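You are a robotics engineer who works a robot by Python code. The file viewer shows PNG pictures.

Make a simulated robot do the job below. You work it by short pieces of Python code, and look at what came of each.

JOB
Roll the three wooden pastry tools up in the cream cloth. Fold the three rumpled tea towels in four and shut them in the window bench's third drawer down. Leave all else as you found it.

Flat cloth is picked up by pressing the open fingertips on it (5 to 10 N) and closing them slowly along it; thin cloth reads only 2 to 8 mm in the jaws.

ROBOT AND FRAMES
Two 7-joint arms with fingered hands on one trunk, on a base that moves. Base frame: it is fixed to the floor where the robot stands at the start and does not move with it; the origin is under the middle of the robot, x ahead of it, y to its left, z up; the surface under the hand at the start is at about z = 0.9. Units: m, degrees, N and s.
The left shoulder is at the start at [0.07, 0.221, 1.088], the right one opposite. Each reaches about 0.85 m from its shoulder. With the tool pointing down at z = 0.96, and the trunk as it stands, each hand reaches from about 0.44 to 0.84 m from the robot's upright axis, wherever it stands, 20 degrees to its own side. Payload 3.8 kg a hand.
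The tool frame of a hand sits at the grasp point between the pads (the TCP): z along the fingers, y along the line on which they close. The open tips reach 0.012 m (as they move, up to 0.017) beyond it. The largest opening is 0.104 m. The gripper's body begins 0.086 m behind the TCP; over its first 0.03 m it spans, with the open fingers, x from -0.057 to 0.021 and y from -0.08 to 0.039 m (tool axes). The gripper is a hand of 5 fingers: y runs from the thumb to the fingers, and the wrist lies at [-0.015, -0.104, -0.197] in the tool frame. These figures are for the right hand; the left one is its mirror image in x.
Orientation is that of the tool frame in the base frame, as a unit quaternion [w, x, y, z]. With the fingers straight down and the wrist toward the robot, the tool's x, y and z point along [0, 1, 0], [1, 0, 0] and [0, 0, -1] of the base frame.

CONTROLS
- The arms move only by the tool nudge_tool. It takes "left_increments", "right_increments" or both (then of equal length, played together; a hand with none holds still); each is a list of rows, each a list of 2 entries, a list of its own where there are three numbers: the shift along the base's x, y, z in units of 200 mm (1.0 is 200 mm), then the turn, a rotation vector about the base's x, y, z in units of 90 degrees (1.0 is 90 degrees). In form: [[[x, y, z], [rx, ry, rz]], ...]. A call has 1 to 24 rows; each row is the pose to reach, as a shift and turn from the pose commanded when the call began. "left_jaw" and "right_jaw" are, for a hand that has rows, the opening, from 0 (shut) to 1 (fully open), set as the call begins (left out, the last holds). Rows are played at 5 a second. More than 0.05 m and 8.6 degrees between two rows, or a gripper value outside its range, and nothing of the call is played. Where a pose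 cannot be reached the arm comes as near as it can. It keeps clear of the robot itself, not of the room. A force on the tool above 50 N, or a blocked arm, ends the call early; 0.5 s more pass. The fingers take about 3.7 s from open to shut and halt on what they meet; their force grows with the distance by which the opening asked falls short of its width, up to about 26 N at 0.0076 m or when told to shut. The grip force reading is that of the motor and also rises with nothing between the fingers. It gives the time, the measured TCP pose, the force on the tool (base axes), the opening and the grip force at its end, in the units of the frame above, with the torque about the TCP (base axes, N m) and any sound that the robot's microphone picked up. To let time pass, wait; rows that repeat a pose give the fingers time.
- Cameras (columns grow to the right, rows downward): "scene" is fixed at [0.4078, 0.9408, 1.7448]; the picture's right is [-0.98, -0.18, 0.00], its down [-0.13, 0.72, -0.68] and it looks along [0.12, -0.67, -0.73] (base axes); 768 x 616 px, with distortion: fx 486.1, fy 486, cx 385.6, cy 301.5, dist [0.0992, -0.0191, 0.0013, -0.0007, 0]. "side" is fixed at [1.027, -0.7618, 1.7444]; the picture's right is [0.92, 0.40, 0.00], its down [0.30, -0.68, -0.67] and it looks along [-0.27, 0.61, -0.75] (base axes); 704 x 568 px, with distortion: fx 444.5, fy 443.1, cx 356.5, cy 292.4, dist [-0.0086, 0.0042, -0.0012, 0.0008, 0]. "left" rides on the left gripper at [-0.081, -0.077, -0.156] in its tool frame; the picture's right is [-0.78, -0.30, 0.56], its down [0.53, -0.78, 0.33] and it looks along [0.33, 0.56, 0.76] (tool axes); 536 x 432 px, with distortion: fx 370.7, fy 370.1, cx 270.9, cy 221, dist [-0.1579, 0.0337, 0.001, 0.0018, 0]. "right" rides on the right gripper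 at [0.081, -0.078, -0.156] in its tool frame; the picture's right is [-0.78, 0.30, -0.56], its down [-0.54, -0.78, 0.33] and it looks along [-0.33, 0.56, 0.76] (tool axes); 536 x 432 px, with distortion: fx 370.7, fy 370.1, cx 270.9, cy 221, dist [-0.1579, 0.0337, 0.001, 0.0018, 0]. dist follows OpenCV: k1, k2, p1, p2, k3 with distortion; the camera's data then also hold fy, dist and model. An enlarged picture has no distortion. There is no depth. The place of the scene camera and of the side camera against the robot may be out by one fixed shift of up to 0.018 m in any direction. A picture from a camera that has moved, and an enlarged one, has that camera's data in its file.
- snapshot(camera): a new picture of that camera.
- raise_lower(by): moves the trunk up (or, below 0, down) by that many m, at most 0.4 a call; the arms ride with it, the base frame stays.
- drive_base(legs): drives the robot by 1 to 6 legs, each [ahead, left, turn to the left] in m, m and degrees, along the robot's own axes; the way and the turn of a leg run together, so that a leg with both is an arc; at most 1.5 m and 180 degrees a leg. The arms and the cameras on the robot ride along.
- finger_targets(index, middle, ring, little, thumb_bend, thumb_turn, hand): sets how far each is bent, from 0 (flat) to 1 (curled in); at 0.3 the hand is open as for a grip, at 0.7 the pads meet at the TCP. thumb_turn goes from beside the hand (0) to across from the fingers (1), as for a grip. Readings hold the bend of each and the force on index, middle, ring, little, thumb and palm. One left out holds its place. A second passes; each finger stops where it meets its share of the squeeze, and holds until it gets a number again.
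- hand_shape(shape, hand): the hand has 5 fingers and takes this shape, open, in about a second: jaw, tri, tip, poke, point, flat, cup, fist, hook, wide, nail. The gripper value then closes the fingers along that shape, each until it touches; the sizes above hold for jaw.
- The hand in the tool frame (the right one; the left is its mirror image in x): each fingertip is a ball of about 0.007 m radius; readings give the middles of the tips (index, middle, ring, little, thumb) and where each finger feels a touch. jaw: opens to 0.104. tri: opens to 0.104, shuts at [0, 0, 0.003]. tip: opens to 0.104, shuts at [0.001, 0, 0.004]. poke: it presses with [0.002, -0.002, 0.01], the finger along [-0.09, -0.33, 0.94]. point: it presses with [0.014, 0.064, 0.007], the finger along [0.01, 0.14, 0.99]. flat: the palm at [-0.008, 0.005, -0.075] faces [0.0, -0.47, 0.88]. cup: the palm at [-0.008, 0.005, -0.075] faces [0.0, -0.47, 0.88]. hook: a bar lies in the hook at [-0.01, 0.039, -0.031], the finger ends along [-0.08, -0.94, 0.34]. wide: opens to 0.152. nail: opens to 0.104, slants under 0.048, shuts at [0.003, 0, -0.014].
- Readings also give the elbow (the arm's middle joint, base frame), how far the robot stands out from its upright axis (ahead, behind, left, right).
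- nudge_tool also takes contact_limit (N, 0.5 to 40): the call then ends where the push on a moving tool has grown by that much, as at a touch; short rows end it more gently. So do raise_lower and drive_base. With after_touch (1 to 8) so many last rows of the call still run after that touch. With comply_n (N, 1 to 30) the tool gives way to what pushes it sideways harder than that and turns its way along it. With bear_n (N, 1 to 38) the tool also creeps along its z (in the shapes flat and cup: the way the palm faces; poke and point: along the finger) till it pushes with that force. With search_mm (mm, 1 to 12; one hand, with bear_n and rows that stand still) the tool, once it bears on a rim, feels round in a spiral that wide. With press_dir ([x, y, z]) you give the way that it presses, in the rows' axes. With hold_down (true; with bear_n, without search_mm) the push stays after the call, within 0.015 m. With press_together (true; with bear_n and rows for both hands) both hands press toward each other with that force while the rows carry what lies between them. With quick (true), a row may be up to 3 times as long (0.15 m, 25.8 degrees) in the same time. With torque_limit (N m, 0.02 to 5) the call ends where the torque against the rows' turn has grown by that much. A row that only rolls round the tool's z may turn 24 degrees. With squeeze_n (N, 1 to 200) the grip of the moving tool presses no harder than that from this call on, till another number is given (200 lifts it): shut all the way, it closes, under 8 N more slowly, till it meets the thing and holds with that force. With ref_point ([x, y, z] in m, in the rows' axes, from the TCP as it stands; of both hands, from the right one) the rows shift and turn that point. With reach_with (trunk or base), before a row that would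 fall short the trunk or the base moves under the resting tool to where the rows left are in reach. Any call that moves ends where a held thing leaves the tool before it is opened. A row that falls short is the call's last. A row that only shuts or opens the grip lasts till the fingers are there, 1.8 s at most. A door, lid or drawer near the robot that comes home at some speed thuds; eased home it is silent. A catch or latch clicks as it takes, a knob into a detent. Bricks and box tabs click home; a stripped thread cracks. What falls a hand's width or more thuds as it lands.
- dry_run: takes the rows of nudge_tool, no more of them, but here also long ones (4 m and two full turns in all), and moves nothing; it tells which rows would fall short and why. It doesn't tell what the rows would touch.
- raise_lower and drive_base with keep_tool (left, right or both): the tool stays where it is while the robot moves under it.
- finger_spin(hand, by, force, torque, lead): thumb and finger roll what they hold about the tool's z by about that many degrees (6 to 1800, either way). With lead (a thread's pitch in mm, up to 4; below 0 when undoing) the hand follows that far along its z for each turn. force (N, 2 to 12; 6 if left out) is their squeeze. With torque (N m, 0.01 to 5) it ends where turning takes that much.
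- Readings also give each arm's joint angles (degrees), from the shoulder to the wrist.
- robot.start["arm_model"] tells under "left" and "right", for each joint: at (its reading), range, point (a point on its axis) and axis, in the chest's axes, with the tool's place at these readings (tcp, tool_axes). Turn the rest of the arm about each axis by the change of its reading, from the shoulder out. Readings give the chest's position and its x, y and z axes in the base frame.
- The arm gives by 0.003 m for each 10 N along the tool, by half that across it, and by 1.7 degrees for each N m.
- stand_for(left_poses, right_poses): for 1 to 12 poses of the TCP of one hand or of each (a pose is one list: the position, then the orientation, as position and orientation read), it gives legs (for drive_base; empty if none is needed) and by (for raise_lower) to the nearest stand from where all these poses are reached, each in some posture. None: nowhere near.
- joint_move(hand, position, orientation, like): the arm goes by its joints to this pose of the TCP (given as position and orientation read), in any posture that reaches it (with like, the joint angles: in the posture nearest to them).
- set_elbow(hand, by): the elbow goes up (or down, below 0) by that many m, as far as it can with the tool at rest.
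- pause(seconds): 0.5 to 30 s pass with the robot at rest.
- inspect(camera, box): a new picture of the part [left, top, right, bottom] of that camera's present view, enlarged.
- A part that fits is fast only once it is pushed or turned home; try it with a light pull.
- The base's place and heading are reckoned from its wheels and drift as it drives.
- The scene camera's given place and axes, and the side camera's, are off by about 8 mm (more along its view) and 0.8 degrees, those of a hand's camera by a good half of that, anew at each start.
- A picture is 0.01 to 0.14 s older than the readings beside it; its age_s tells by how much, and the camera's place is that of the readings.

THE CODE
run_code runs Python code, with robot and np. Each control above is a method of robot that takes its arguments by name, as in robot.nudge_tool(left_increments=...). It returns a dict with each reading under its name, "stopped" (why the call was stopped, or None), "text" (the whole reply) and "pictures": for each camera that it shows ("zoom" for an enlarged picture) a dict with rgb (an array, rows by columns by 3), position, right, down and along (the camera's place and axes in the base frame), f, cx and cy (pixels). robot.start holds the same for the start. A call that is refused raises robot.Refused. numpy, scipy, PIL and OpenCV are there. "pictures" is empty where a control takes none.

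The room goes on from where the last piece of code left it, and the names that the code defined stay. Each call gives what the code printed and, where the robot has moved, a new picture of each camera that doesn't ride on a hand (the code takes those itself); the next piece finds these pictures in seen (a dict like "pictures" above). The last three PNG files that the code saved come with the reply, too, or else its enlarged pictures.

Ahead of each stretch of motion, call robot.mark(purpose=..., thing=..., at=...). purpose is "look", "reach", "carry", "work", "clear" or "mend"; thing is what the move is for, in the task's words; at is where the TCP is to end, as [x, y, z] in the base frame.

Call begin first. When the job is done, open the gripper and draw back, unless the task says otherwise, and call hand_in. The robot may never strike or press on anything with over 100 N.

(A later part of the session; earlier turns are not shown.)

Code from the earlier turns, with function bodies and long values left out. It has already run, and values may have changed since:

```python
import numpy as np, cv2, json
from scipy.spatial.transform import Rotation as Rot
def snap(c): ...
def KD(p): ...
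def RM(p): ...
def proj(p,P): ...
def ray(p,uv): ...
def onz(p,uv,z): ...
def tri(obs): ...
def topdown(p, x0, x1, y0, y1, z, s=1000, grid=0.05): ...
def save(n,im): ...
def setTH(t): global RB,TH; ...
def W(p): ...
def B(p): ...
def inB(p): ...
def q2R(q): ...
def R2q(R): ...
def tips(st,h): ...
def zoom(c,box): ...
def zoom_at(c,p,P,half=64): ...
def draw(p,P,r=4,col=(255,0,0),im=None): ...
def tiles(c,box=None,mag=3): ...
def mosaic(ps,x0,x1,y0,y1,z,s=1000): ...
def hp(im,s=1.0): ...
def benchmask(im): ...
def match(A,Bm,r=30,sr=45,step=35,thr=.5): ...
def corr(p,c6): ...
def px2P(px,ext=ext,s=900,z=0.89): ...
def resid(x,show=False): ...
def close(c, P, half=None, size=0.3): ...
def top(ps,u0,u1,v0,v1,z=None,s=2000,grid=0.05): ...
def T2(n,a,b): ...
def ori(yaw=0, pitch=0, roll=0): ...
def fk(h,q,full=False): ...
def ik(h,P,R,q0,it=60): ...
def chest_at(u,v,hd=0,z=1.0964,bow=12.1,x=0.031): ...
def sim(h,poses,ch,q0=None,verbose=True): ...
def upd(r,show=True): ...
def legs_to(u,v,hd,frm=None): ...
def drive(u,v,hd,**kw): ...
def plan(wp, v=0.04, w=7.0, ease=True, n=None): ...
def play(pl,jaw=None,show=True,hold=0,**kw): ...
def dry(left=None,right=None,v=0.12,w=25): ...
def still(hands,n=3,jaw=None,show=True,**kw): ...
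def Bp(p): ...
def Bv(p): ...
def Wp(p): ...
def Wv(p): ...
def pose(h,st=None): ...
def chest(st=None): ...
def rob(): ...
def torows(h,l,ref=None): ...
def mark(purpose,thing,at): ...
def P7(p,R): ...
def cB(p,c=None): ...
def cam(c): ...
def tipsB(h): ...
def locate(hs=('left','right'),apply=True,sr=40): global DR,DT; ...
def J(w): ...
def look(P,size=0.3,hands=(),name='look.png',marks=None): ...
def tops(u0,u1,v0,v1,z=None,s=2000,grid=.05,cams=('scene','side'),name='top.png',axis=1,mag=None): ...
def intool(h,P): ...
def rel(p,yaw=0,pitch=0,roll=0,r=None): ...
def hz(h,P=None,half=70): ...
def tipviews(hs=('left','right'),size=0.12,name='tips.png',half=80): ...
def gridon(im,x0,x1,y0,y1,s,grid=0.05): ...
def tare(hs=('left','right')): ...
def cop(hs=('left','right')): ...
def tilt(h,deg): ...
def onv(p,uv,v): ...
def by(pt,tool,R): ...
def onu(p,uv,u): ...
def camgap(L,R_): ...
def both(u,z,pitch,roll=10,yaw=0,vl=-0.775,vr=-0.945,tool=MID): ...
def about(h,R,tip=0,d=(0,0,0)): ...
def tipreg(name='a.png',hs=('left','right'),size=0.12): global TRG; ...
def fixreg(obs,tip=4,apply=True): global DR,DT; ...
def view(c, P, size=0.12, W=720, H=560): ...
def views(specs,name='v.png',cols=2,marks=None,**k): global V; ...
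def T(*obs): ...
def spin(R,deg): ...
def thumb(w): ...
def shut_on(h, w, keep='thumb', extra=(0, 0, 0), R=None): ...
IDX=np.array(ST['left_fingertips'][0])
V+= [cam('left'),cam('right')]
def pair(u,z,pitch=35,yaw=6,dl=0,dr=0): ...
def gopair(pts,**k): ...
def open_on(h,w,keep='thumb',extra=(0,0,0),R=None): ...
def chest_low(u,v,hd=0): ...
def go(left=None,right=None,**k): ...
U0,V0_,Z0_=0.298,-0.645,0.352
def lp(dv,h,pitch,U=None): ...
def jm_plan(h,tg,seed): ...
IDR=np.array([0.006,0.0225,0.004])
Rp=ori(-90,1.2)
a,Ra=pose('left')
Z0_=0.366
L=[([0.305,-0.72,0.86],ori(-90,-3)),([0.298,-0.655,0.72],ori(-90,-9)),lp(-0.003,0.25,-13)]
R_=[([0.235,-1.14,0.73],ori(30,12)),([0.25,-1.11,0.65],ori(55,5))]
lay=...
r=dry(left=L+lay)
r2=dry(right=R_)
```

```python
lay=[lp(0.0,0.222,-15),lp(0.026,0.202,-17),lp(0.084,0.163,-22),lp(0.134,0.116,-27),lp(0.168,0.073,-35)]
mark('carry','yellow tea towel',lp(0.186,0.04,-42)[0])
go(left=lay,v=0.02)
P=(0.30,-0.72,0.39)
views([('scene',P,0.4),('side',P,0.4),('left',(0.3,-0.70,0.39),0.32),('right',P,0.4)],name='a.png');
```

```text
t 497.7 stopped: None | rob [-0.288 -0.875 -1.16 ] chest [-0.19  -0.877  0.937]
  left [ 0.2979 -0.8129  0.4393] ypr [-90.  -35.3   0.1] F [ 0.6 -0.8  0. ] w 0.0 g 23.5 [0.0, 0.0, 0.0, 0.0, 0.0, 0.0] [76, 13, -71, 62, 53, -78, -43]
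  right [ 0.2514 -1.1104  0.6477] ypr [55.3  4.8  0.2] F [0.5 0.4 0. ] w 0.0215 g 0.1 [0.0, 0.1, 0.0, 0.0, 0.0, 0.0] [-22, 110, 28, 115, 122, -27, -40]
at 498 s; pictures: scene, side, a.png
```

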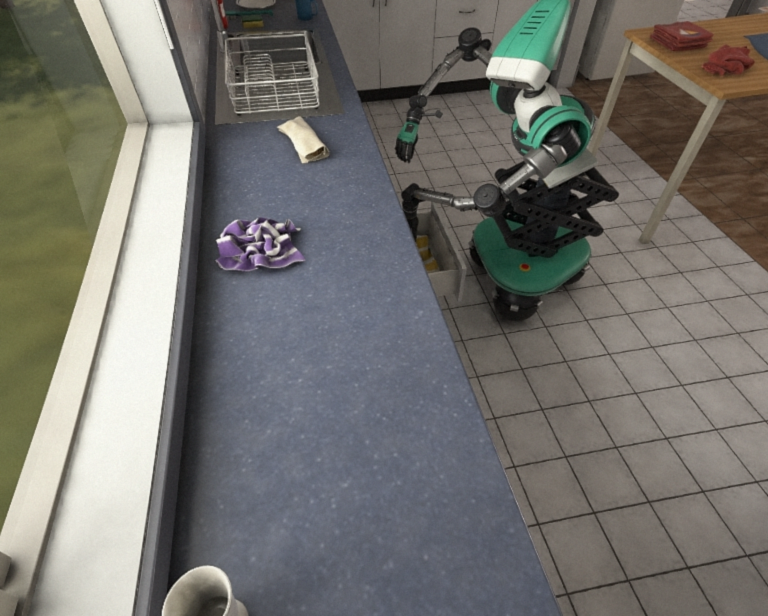

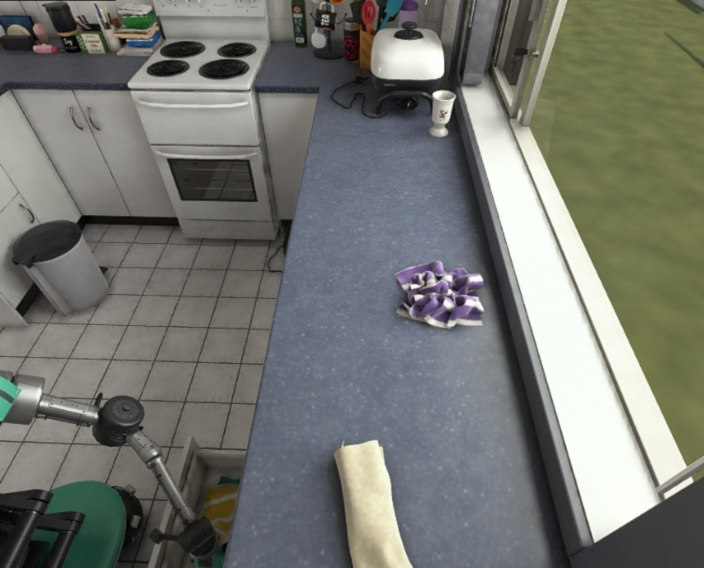

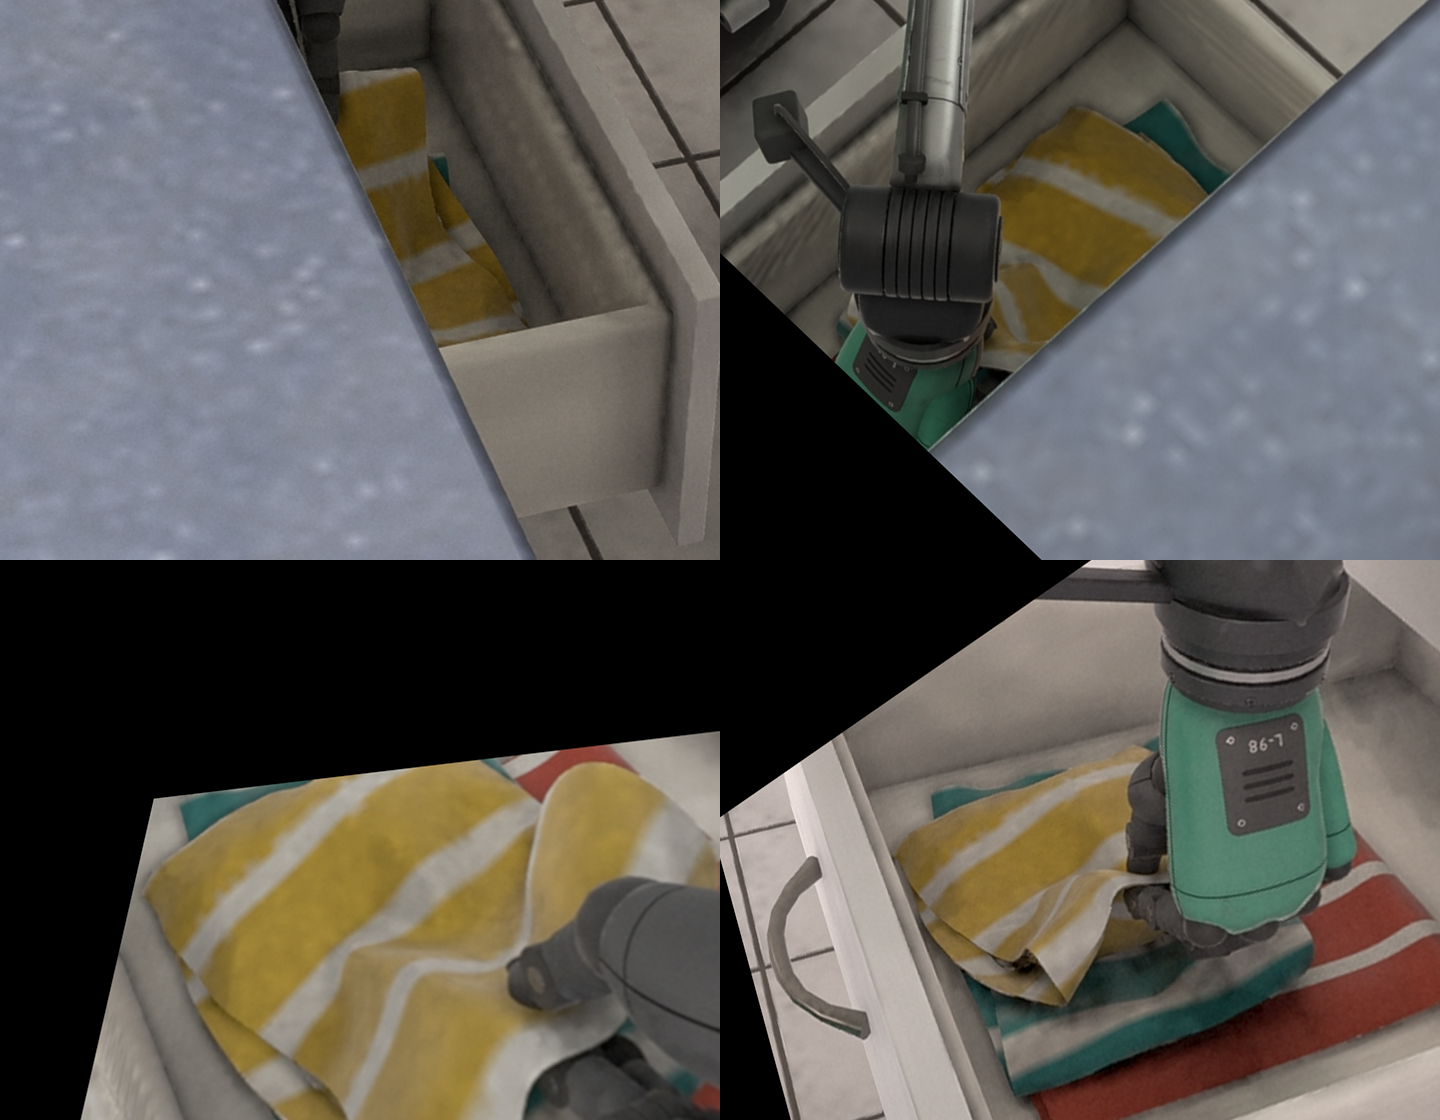

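```python
go(left=[lp(0.19,0.04,-42)],v=0.012)
P=(0.30,-0.72,0.38)
views([('side',(0.27,-0.66,0.37),0.2),('scene',(0.25,-0.75,0.38),0.25),('left',(0.28,-0.72,0.38),0.26),('right',P,0.32)],name='a.png');
```

```text
t 499.8 stopped: None | rob [-0.288 -0.875 -1.16 ] chest [-0.19  -0.877  0.937]
  left [ 0.2973 -0.8352  0.4055] ypr [-90.1 -41.9   0.1] F [ 0.9 -0.8 -0.2] w 0.0 g 24.1 [0.1, 0.0, 0.1, 0.1, 0.0, 0.0] [77, 0, -75, 44, 49, -75, -43]
  right [ 0.2513 -1.1104  0.6477] ypr [55.3  4.8  0.2] F [0.3 0.3 0.1] w 0.0215 g 0.1 [0.0, 0.0, 0.0, 0.1, 0.1, 0.1] [-22, 110, 28, 115, 122, -27, -41]
at 500 s; pictures: scene, side, a.png
```

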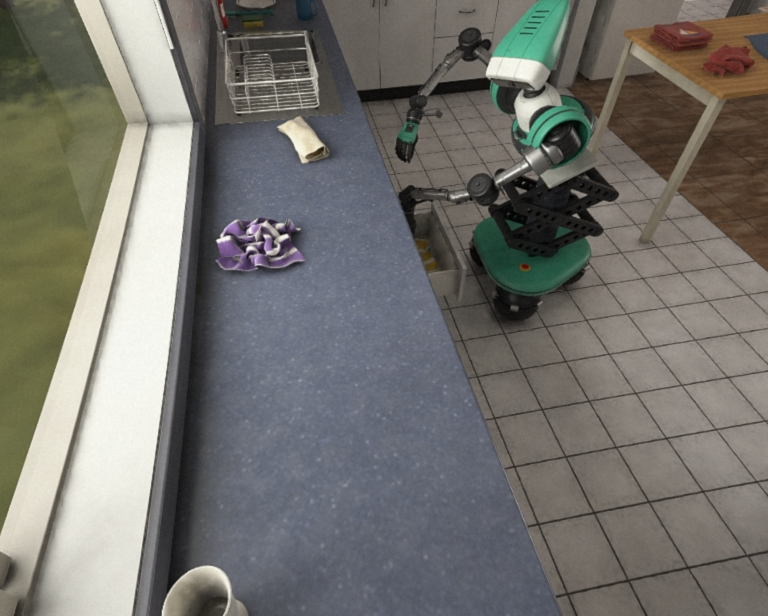

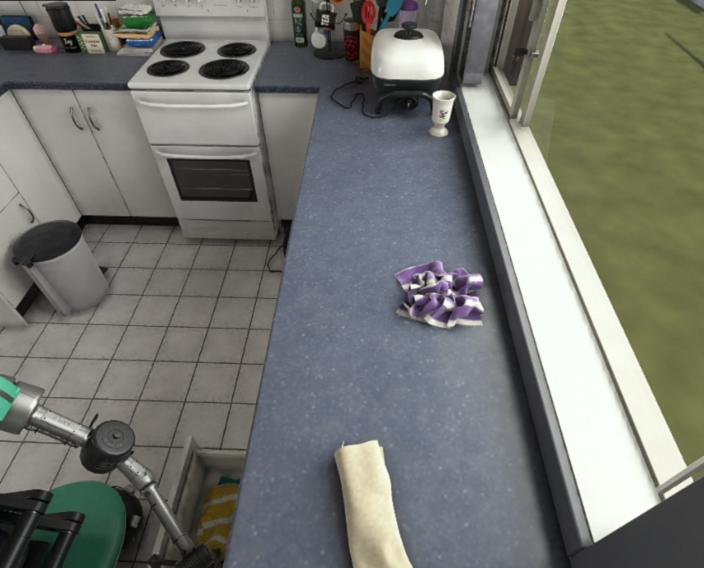

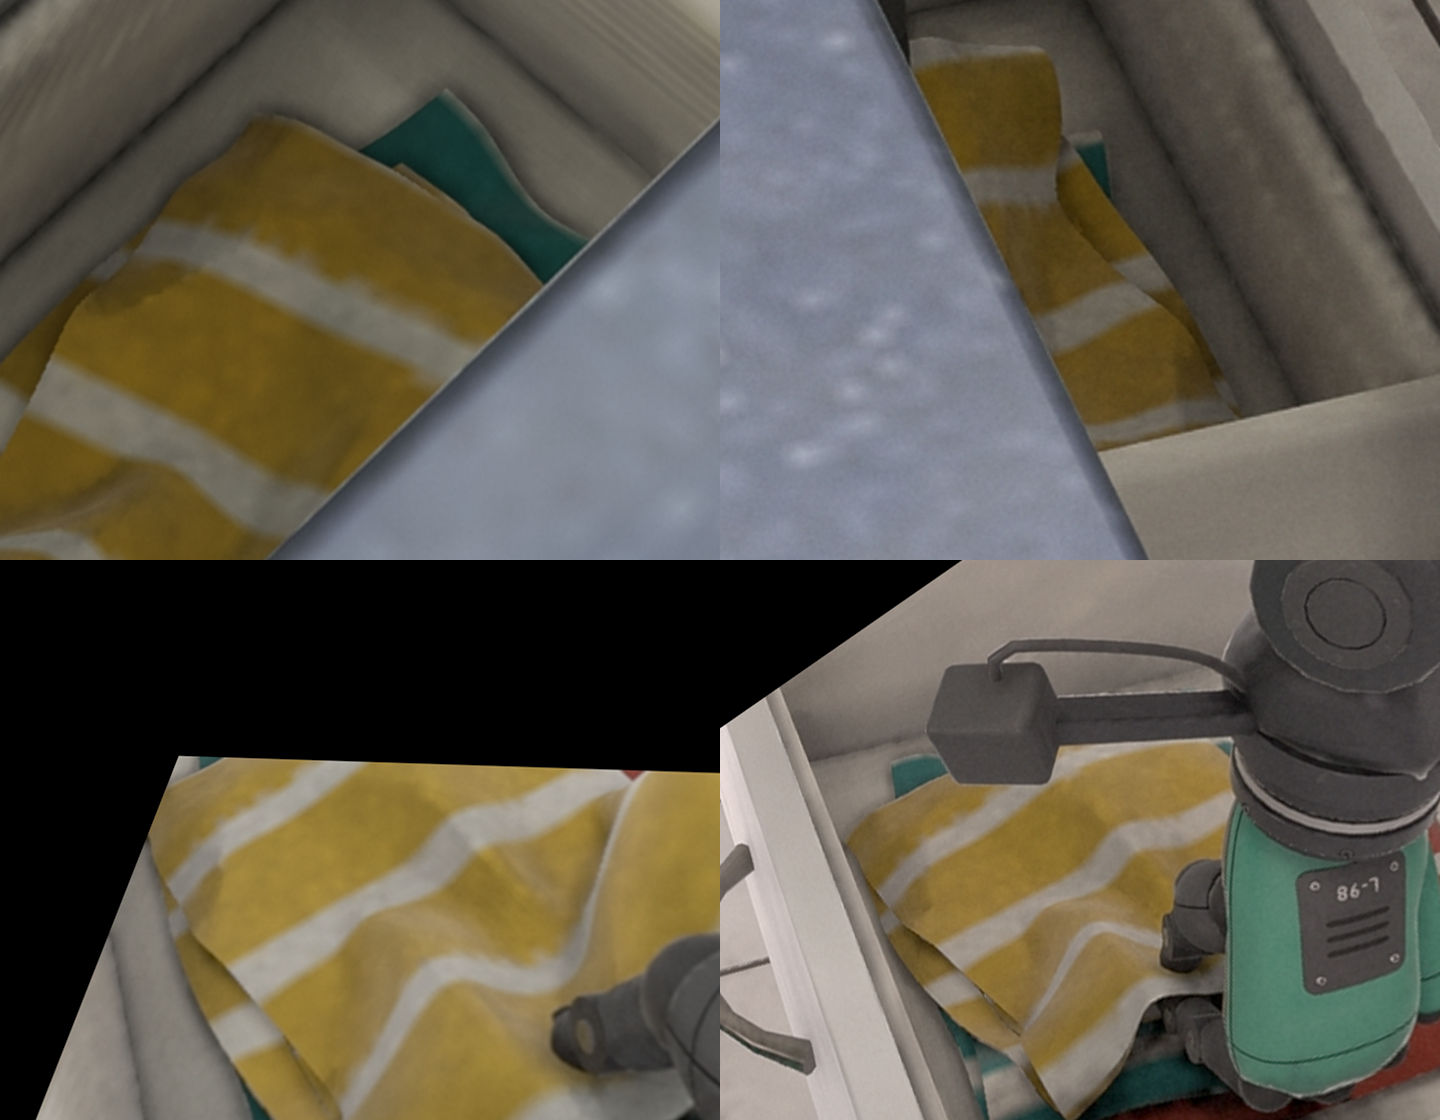

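```python
l=open_on('left',0.032,'fingers')
mark('clear','yellow tea towel',(0.29,-0.80,0.60))
go(left=[l],jaw={'left':J(0.032)},n=6,ease=False,hold=1)
a,Ra=pose('left')
L=[(a+[0,-0.02,0.002],Ra),(a+[0,-0.04,0.012],Ra),(a+[0,-0.045,0.06],ori(-90,-36)),([0.29,-0.82,0.58],ori(-85,-20)),([0.28,-0.74,0.68],ori(-75,-8))]
r=dry(left=L)
if 'every row' in r['text']:
    go(left=L,v=0.025)
    P=(0.30,-0.73,0.38)
    views([('side',P,0.3),('scene',(0.25,-0.75,0.38),0.25),('left',P,0.34),('right',P,0.34)],name='a.png');
    tops(0.16,0.48,-0.96,-0.56,z=0.38,s=2000,cams=('left','right'),name='b.png');
```

```text
t 501.3 stopped: None | rob [-0.288 -0.875 -1.16 ] chest [-0.19  -0.877  0.937]
  left [ 0.2969 -0.8224  0.4177] ypr [-90.1 -41.9   0.1] F [ 0.6 -1.1 -0.4] w 0.0335 g 0.0 [0.1, 0.1, 0.1, 0.0, 0.0, 0.0] [77, 5, -74, 50, 49, -78, -42]
  right [ 0.2513 -1.1104  0.6478] ypr [55.3  4.8  0.2] F [0.5 0.2 0. ] w 0.0215 g 0.1 [0.0, 0.0, 0.1, 0.1, 0.1, 0.0] [-22, 110, 28, 115, 122, -27, -41]
dry: every row is in reach
left fingertips at the last pose, as now bent (base frame): [[0.55, -0.611, 0.673], [0.564, -0.601, 0.673], [0.578, -0.591, 0.677], [0.593, -0.586, 0.688], [0.527, -0.569, 0.68]]
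t 504.9 stopped: None | rob [-0.288 -0.875 -1.16 ] chest [-0.191 -0.877  0.937]
  left [ 0.2809 -0.7401  0.6799] ypr [-75.2  -8.1   0.2] F [ 0.6 -0.4 -0.1] w 0.0334 g 0.1 [0.0, 0.0, 0.0, 0.0, 0.1, 0.1] [76, 46, -45, 105, 81, -84, -29]
  right [ 0.2513 -1.1104  0.6477] ypr [55.3  4.8  0.2] F [ 0.7  0.1 -0.2] w 0.0215 g 0.0 [0.0, 0.0, 0.0, 0.0, 0.0, 0.0] [-22, 110, 28, 115, 122, -27, -41]
at 505 s; pictures: scene, side, a.png, b.png
```

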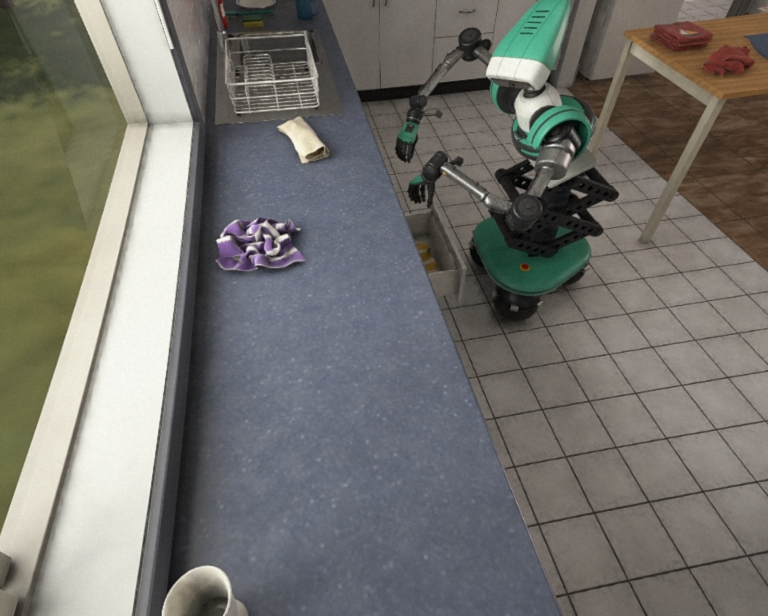

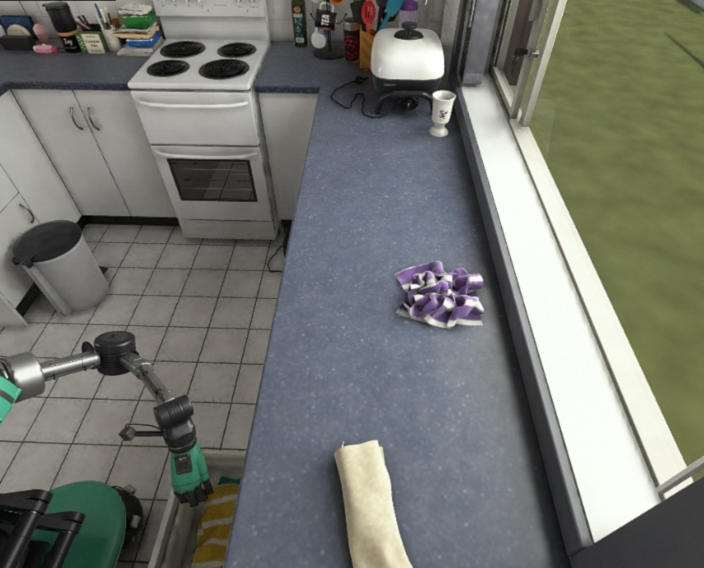

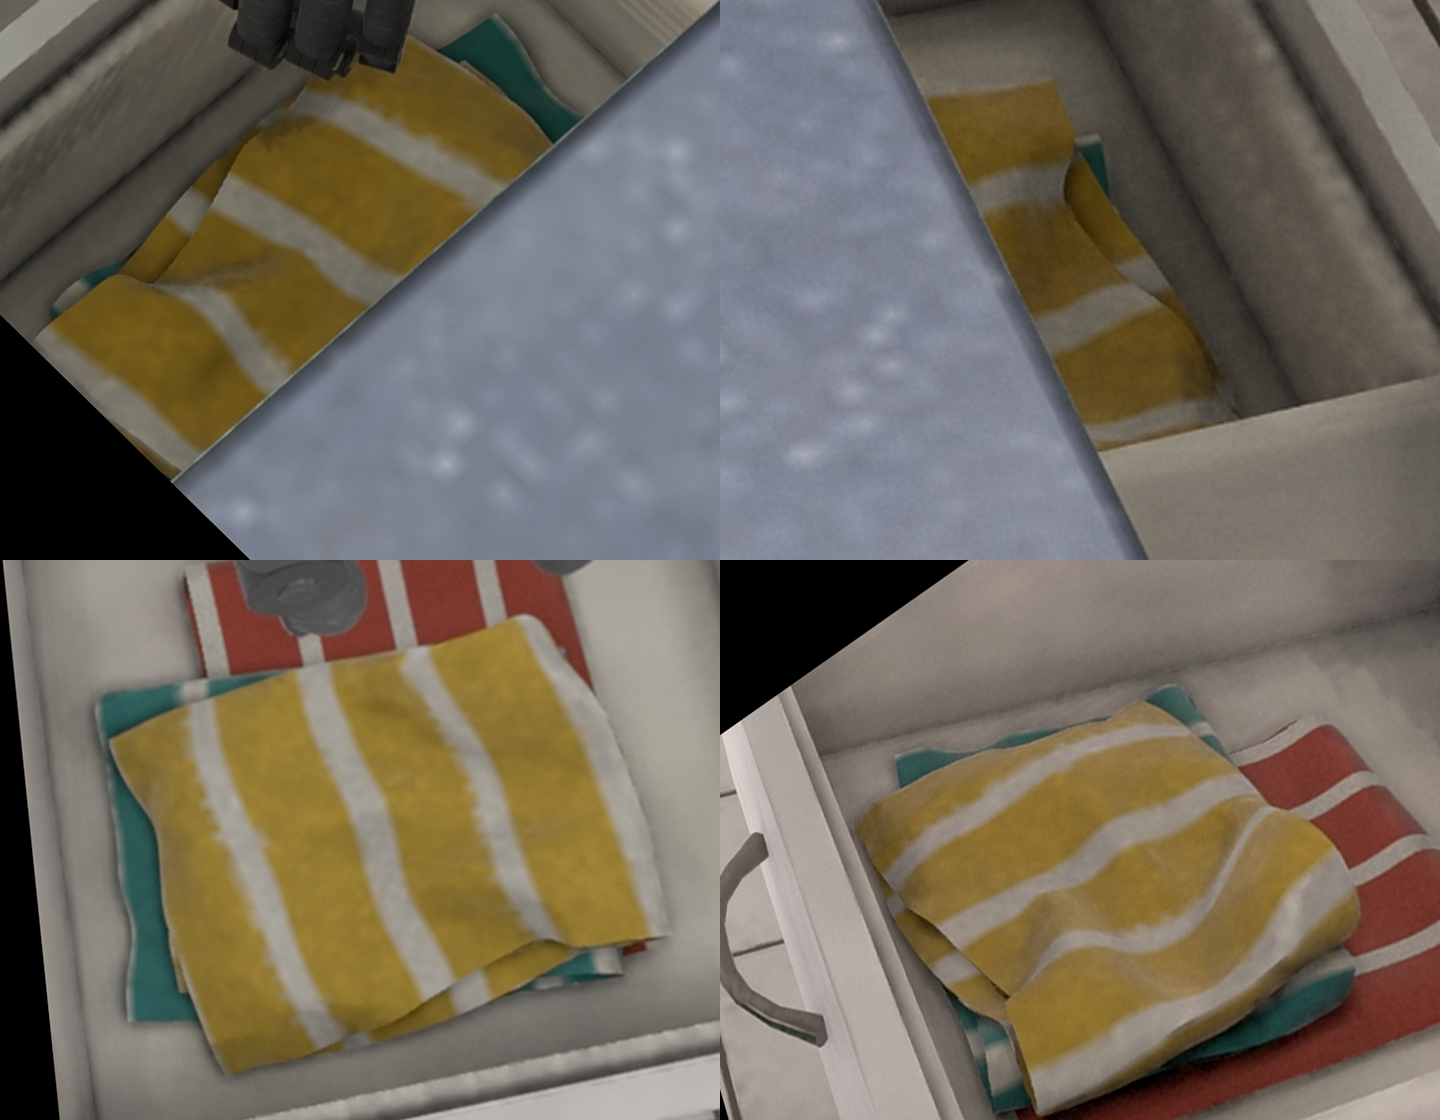

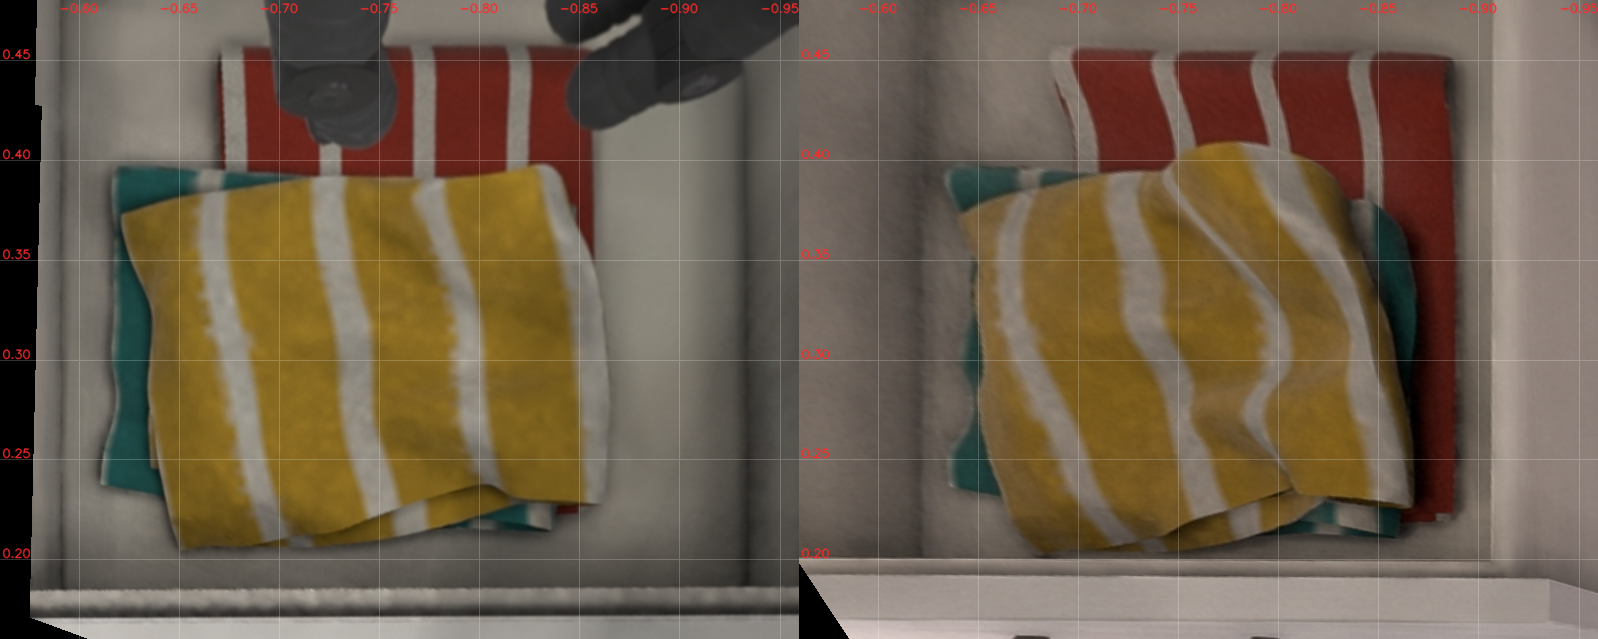

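```python
T((2,520,617),(3,1325,850)); T((2,110,742),(3,1145,701)); T((2,668,935),(3,1037,1113)); T((2,535,938),(3,1025,985)); T((2,412,650),(3,1262,806)); T((2,590,710),(3,1300,905))
P=(0.78,-0.32,0.92)
views([('scene',P,0.24),('side',P,0.24),('scene',(0.765,-0.385,0.915),0.10),('side',(0.765,-0.385,0.915),0.10),('scene',(0.765,-0.255,0.915),0.10),('side',(0.765,-0.255,0.915),0.10)],name='a.png');
```

```text
[ 0.3754 -0.8185  0.4247] [0.0012 0.0012]
[ 0.3829 -0.6173  0.3585] [0.0029 0.0029]
[ 0.228  -0.8623  0.3748] [0.0004 0.0004]
[ 0.2421 -0.8013  0.377 ] [0.0033 0.0033]
[ 0.3747 -0.7694  0.4098] [0.0021 0.0021]
[ 0.3381 -0.8424  0.4234] [0.01 0.01]
at 505 s; pictures: a.png
```

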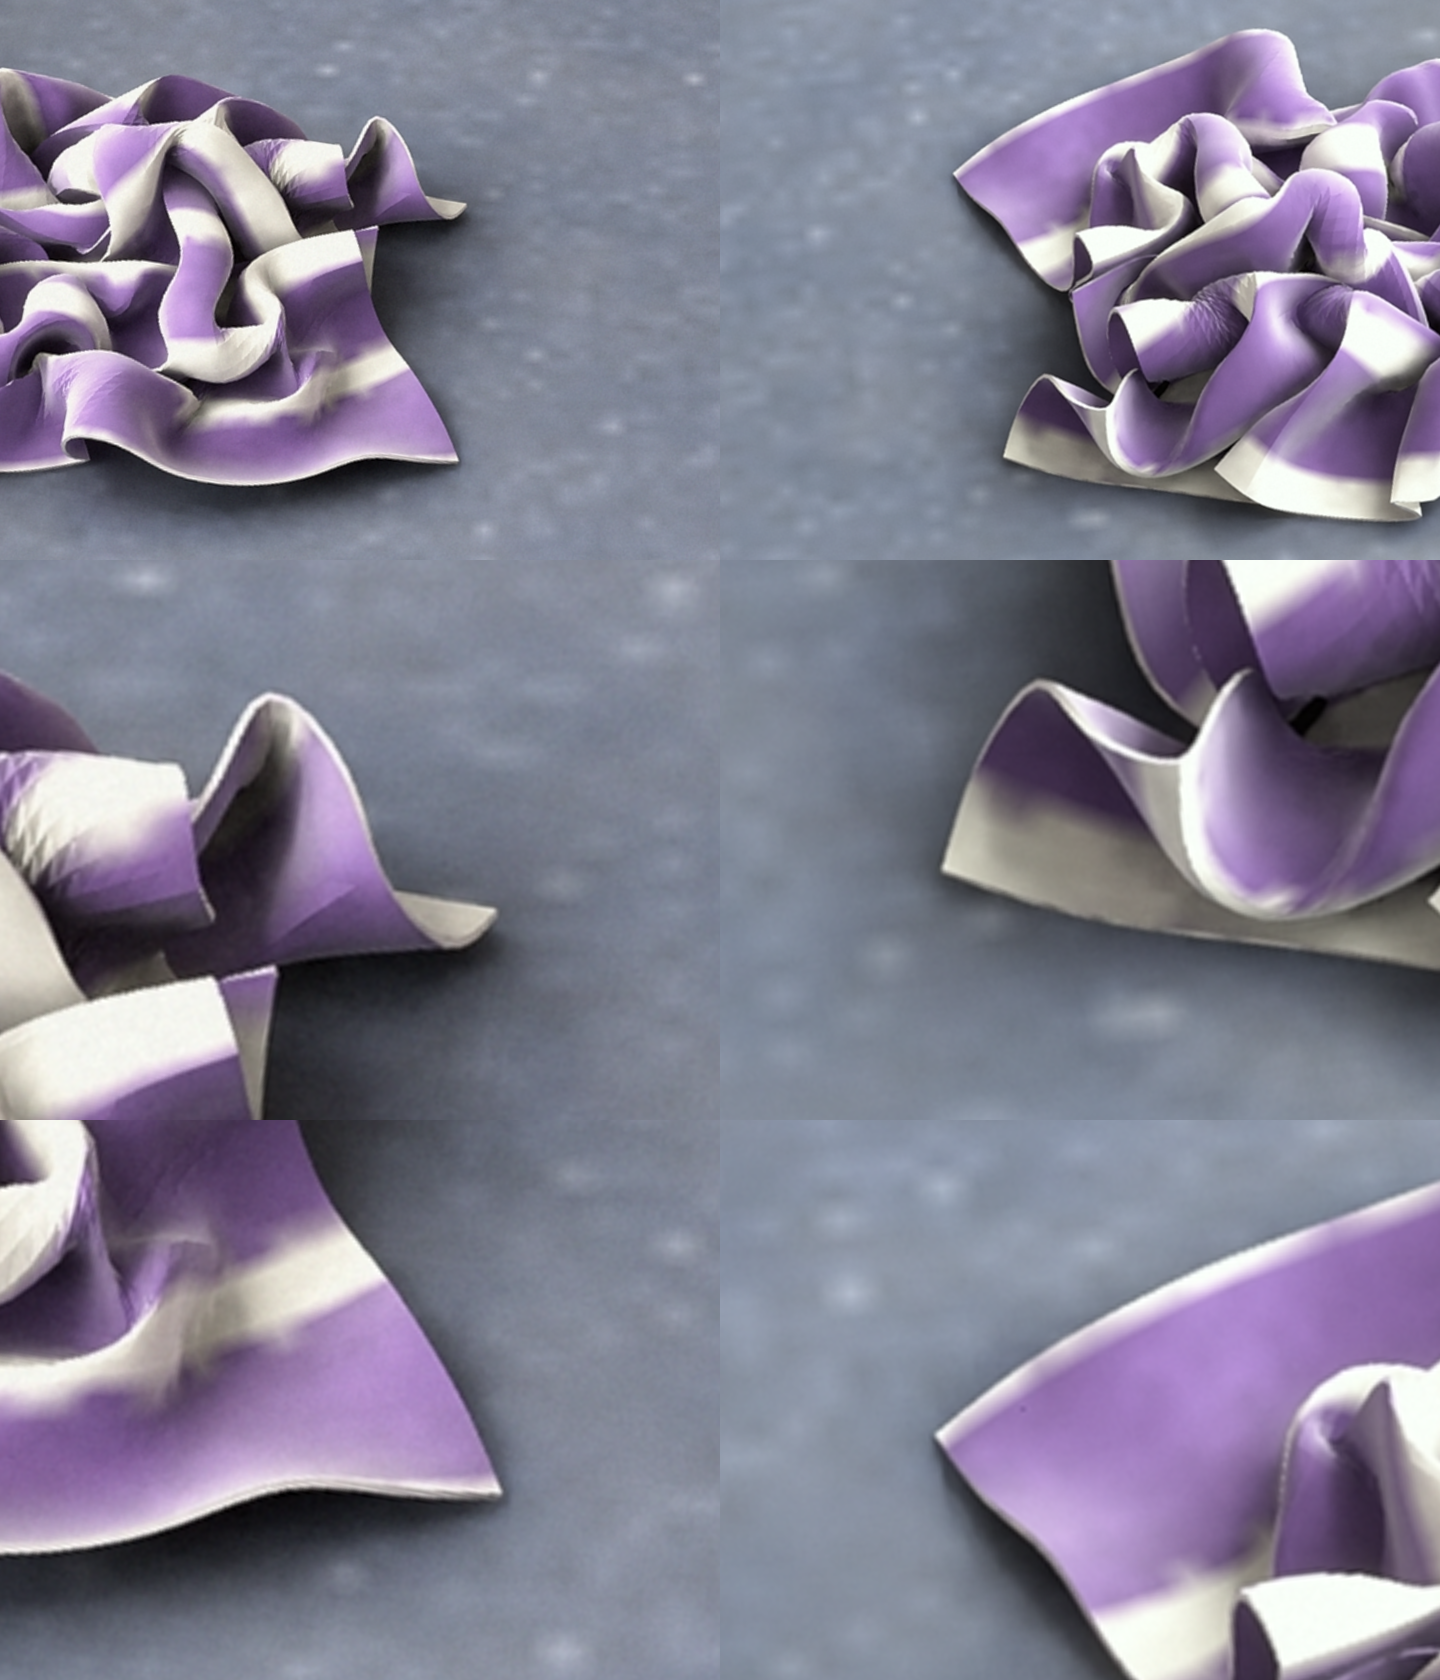

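```python
Rq=ori(-55,2)
L=[([0.33,-0.79,0.53],ori(-62,-1)),([0.357,-0.815,0.44],Rq),([0.357,-0.815,0.405],Rq)]
r=dry(left=L+[([0.357,-0.815,0.37],Rq)])
if 'every row' in r['text']:
    mark('work','yellow tea towel',(0.357,-0.815,0.375))
    go(left=L,v=0.028)
    go(left=[([0.357,-0.815,0.362],Rq)],v=0.005,ease=False,contact_limit=4)
    print(tipsB('left').round(4))
    P=(0.33,-0.79,0.38)
    views([('right',P,0.26)],name='a.png',cols=1); im0=V[0]['rgb']
    a,_=pose('left')
    mark('clear','yellow tea towel',(0.27,-0.72,0.66))
    go(left=[(a+[0,0,0.06],Rq),([0.32,-0.78,0.55],ori(-45,4)),([0.27,-0.72,0.66],ori(-30,10))],v=0.028)
    views([('right',P,0.26),('left',(0.30,-0.74,0.38),0.34),('right',(0.30,-0.73,0.38),0.34)],name='a.png');
    save('a.png',np.vstack([np.hstack([V[0]['rgb'],V[1]['rgb']]),np.hstack([V[2]['rgb'],im0])]))
```

```text
dry: every row is in reach
left fingertips at the last pose, as now bent (base frame): [[0.656, -0.649, 0.367], [0.665, -0.635, 0.367], [0.675, -0.621, 0.371], [0.685, -0.61, 0.383], [0.619, -0.618, 0.366]]
t 508.0 stopped: None | rob [-0.288 -0.875 -1.16 ] chest [-0.19  -0.877  0.937]
  left [ 0.3566 -0.8152  0.4048] ypr [-55.    1.9  -0.3] F [ 0.5 -0.7  0.5] w 0.0334 g 0.0 [0.0, 0.0, 0.0, 0.1, 0.0, 0.0] [61, 22, -52, 63, 65, -42, -37]
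  right [ 0.2514 -1.1103  0.6478] ypr [55.3  4.8  0.2] F [ 0.7  0.2 -0.1] w 0.0215 g 0.1 [0.1, 0.0, 0.1, 0.1, 0.1, 0.1] [-22, 110, 28, 115, 122, -27, -40]
t 510.4 stopped: stopped in row 9 (left hand): the force on the tool changed by as much as was asked; the commanded pose now lies on the row's line, as far along as the tool got | rob [-0.288 -0.875 -1.16 ] chest [-0.191 -0.877  0.937]
  left [ 0.3569 -0.8154  0.3698] ypr [-55.    1.9  -0.3] F [ 0.1 -0.4  2.4] w 0.0322 g 0.1 [0.0, 0.0, 0.0, 0.0, 0.0, 0.0] [61, 17, -51, 53, 68, -38, -46]
  right [ 0.2511 -1.1104  0.6479] ypr [55.3  4.8  0.2] F [ 0.2  0.2 -0.4] w 0.0215 g 0.1 [0.1, 0.0, 0.1, 0.0, 0.1, 0.0] [-22, 110, 28, 115, 122, -27, -40]
[[ 0.3654 -0.8374  0.3668]
 [ 0.3799 -0.8288  0.3661]
 [ 0.3922 -0.8181  0.37  ]
 [ 0.4069 -0.8117  0.3825]
 [ 0.3434 -0.7952  0.3665]]
t 513.8 stopped: None | rob [-0.288 -0.875 -1.16 ] chest [-0.19  -0.877  0.937]
  left [ 0.2696 -0.7205  0.6593] ypr [-29.7  10.2   0.2] F [ 0.3 -0.6  0. ] w 0.0328 g 0.1 [0.0, 0.0, 0.0, 0.0, 0.0, 0.0] [44, 60, -28, 130, 47, -58, 23]
  right [ 0.2513 -1.1104  0.6477] ypr [55.3  4.8  0.3] F [ 0.2  0.3 -0.5] w 0.0215 g 0.2 [0.0, 0.1, 0.0, 0.0, 0.1, 0.1] [-22, 110, 28, 115, 122, -27, -41]
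at 514 s; pictures: scene, side, a.png
```

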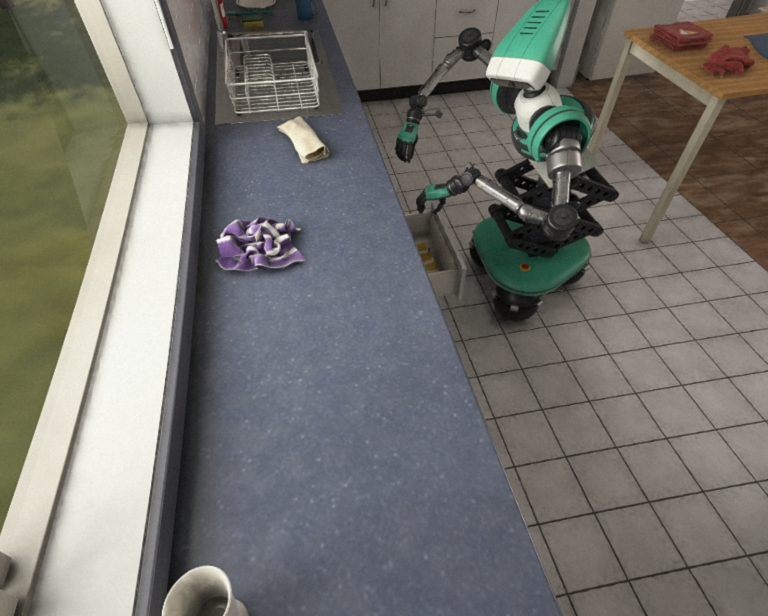

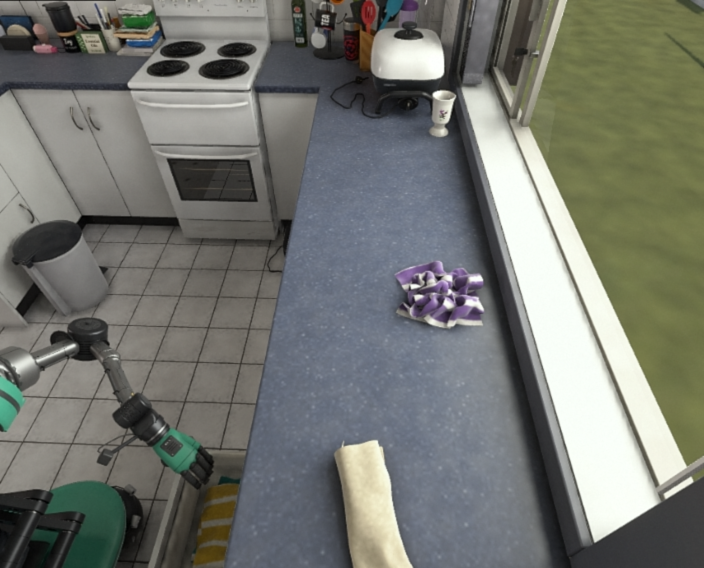

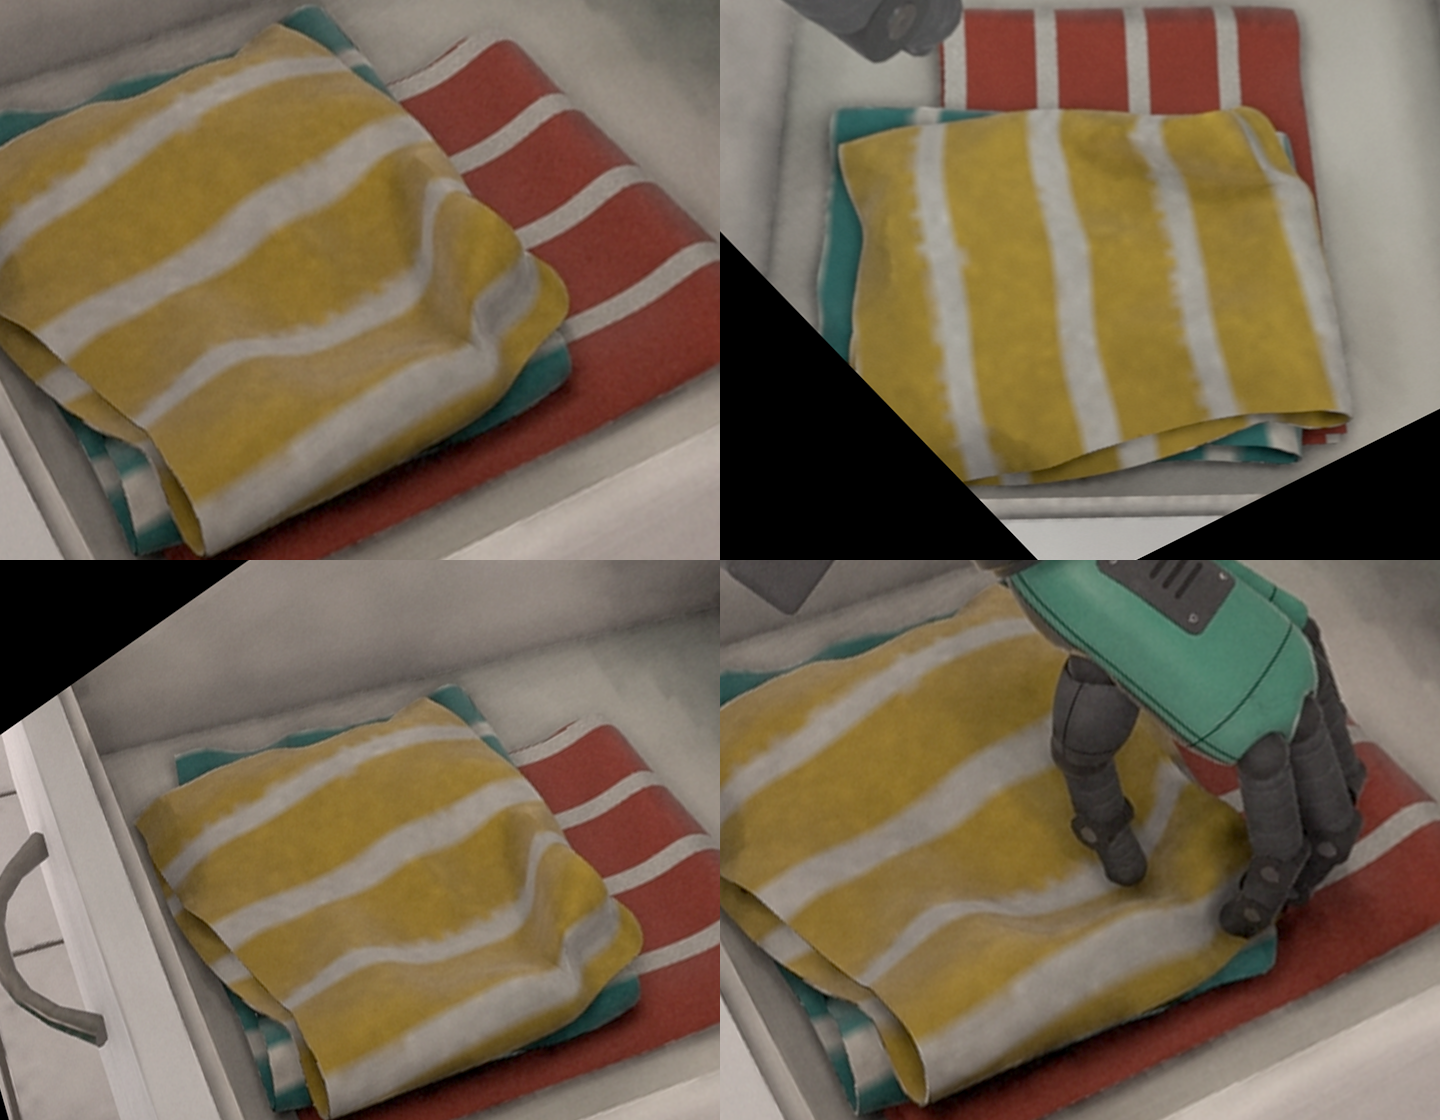

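```python
views([('scene',(0.765,-0.385,0.915),0.10),('side',(0.765,-0.385,0.915),0.10),('scene',(0.765,-0.255,0.915),0.10),('side',(0.765,-0.255,0.915),0.10)],name='a.png')
cR=T((0,497,350),(1,943,312)); cL=T((2,500,935),(3,937,877)); pk=T((0,272,135),(1,1190,230)); T((0,450,388),(1,1040,122)); T((0,195,250),(1,1280,355))
ch=(np.array([0.04-0.005,-0.30+0.003,1.216]),Rot.from_euler('y',4.4,degrees=True).as_matrix())
RLp=ori(-30,-2); RRp=ori(30,-2)
pl=by((0.772,-0.272,0.911),IDX,RLp); pr=by((0.760,-0.378,0.909),IDR,RRp)
print(camgap(pl,pr))
sim('left',[pl,by((0.55,-0.16,0.911),IDX,ori(-10,-1))],ch,q0=[75,20,-50,40,60,-60,0]); sim('right',[pr,by((0.55,-0.46,0.911),IDR,ori(10,-1))],ch,q0=[60,10,-30,40,20,-60,15]);
print([ (j['range']) for j in robot.start['arm_model']['right']['joints']] if 'joints' in robot.start['arm_model']['right'] else robot.start['arm_model']['right'].keys())
```

```text
[ 0.7461 -0.3809  0.9063] [0.0002 0.0002]
[ 0.7455 -0.2487  0.9036] [0.0001 0.0001]
[ 0.7783 -0.3936  0.9336] [0.0007 0.0007]
[ 0.7575 -0.358   0.9179] [0.0055 0.0055]
[ 0.7899 -0.398   0.9101] [0.0013 0.0013]
[0.01410634 0.06938854 0.00210914]
left [ 0.757 -0.257  0.916] [ 82.  -6. -54.  11.  62. -51. -19.] err 0.001 worst 0.001 elbow [ 0.36 -0.13  1.17]
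left [ 0.53  -0.151  0.916] [ 84.  -5. -48.   3.  51. -75.  -6.] err 0.192 worst 0.192 elbow [ 0.36 -0.12  1.18]
right [ 0.744 -0.394  0.914] [ 67.   4. -29.  40.  37. -64. -17.] err 0.000 worst 0.000 elbow [ 0.35 -0.53  1.1 ]
right [ 0.529 -0.47   0.915] [ 22.  31. -20. 118.  25. -86.  22.] err 0.000 worst 0.000 elbow [ 0.18 -0.66  0.98]
dict_keys(['at', 'range', 'point', 'axis', 'slides', 'tcp', 'tool_axes'])
at 514 s; pictures: a.png
```

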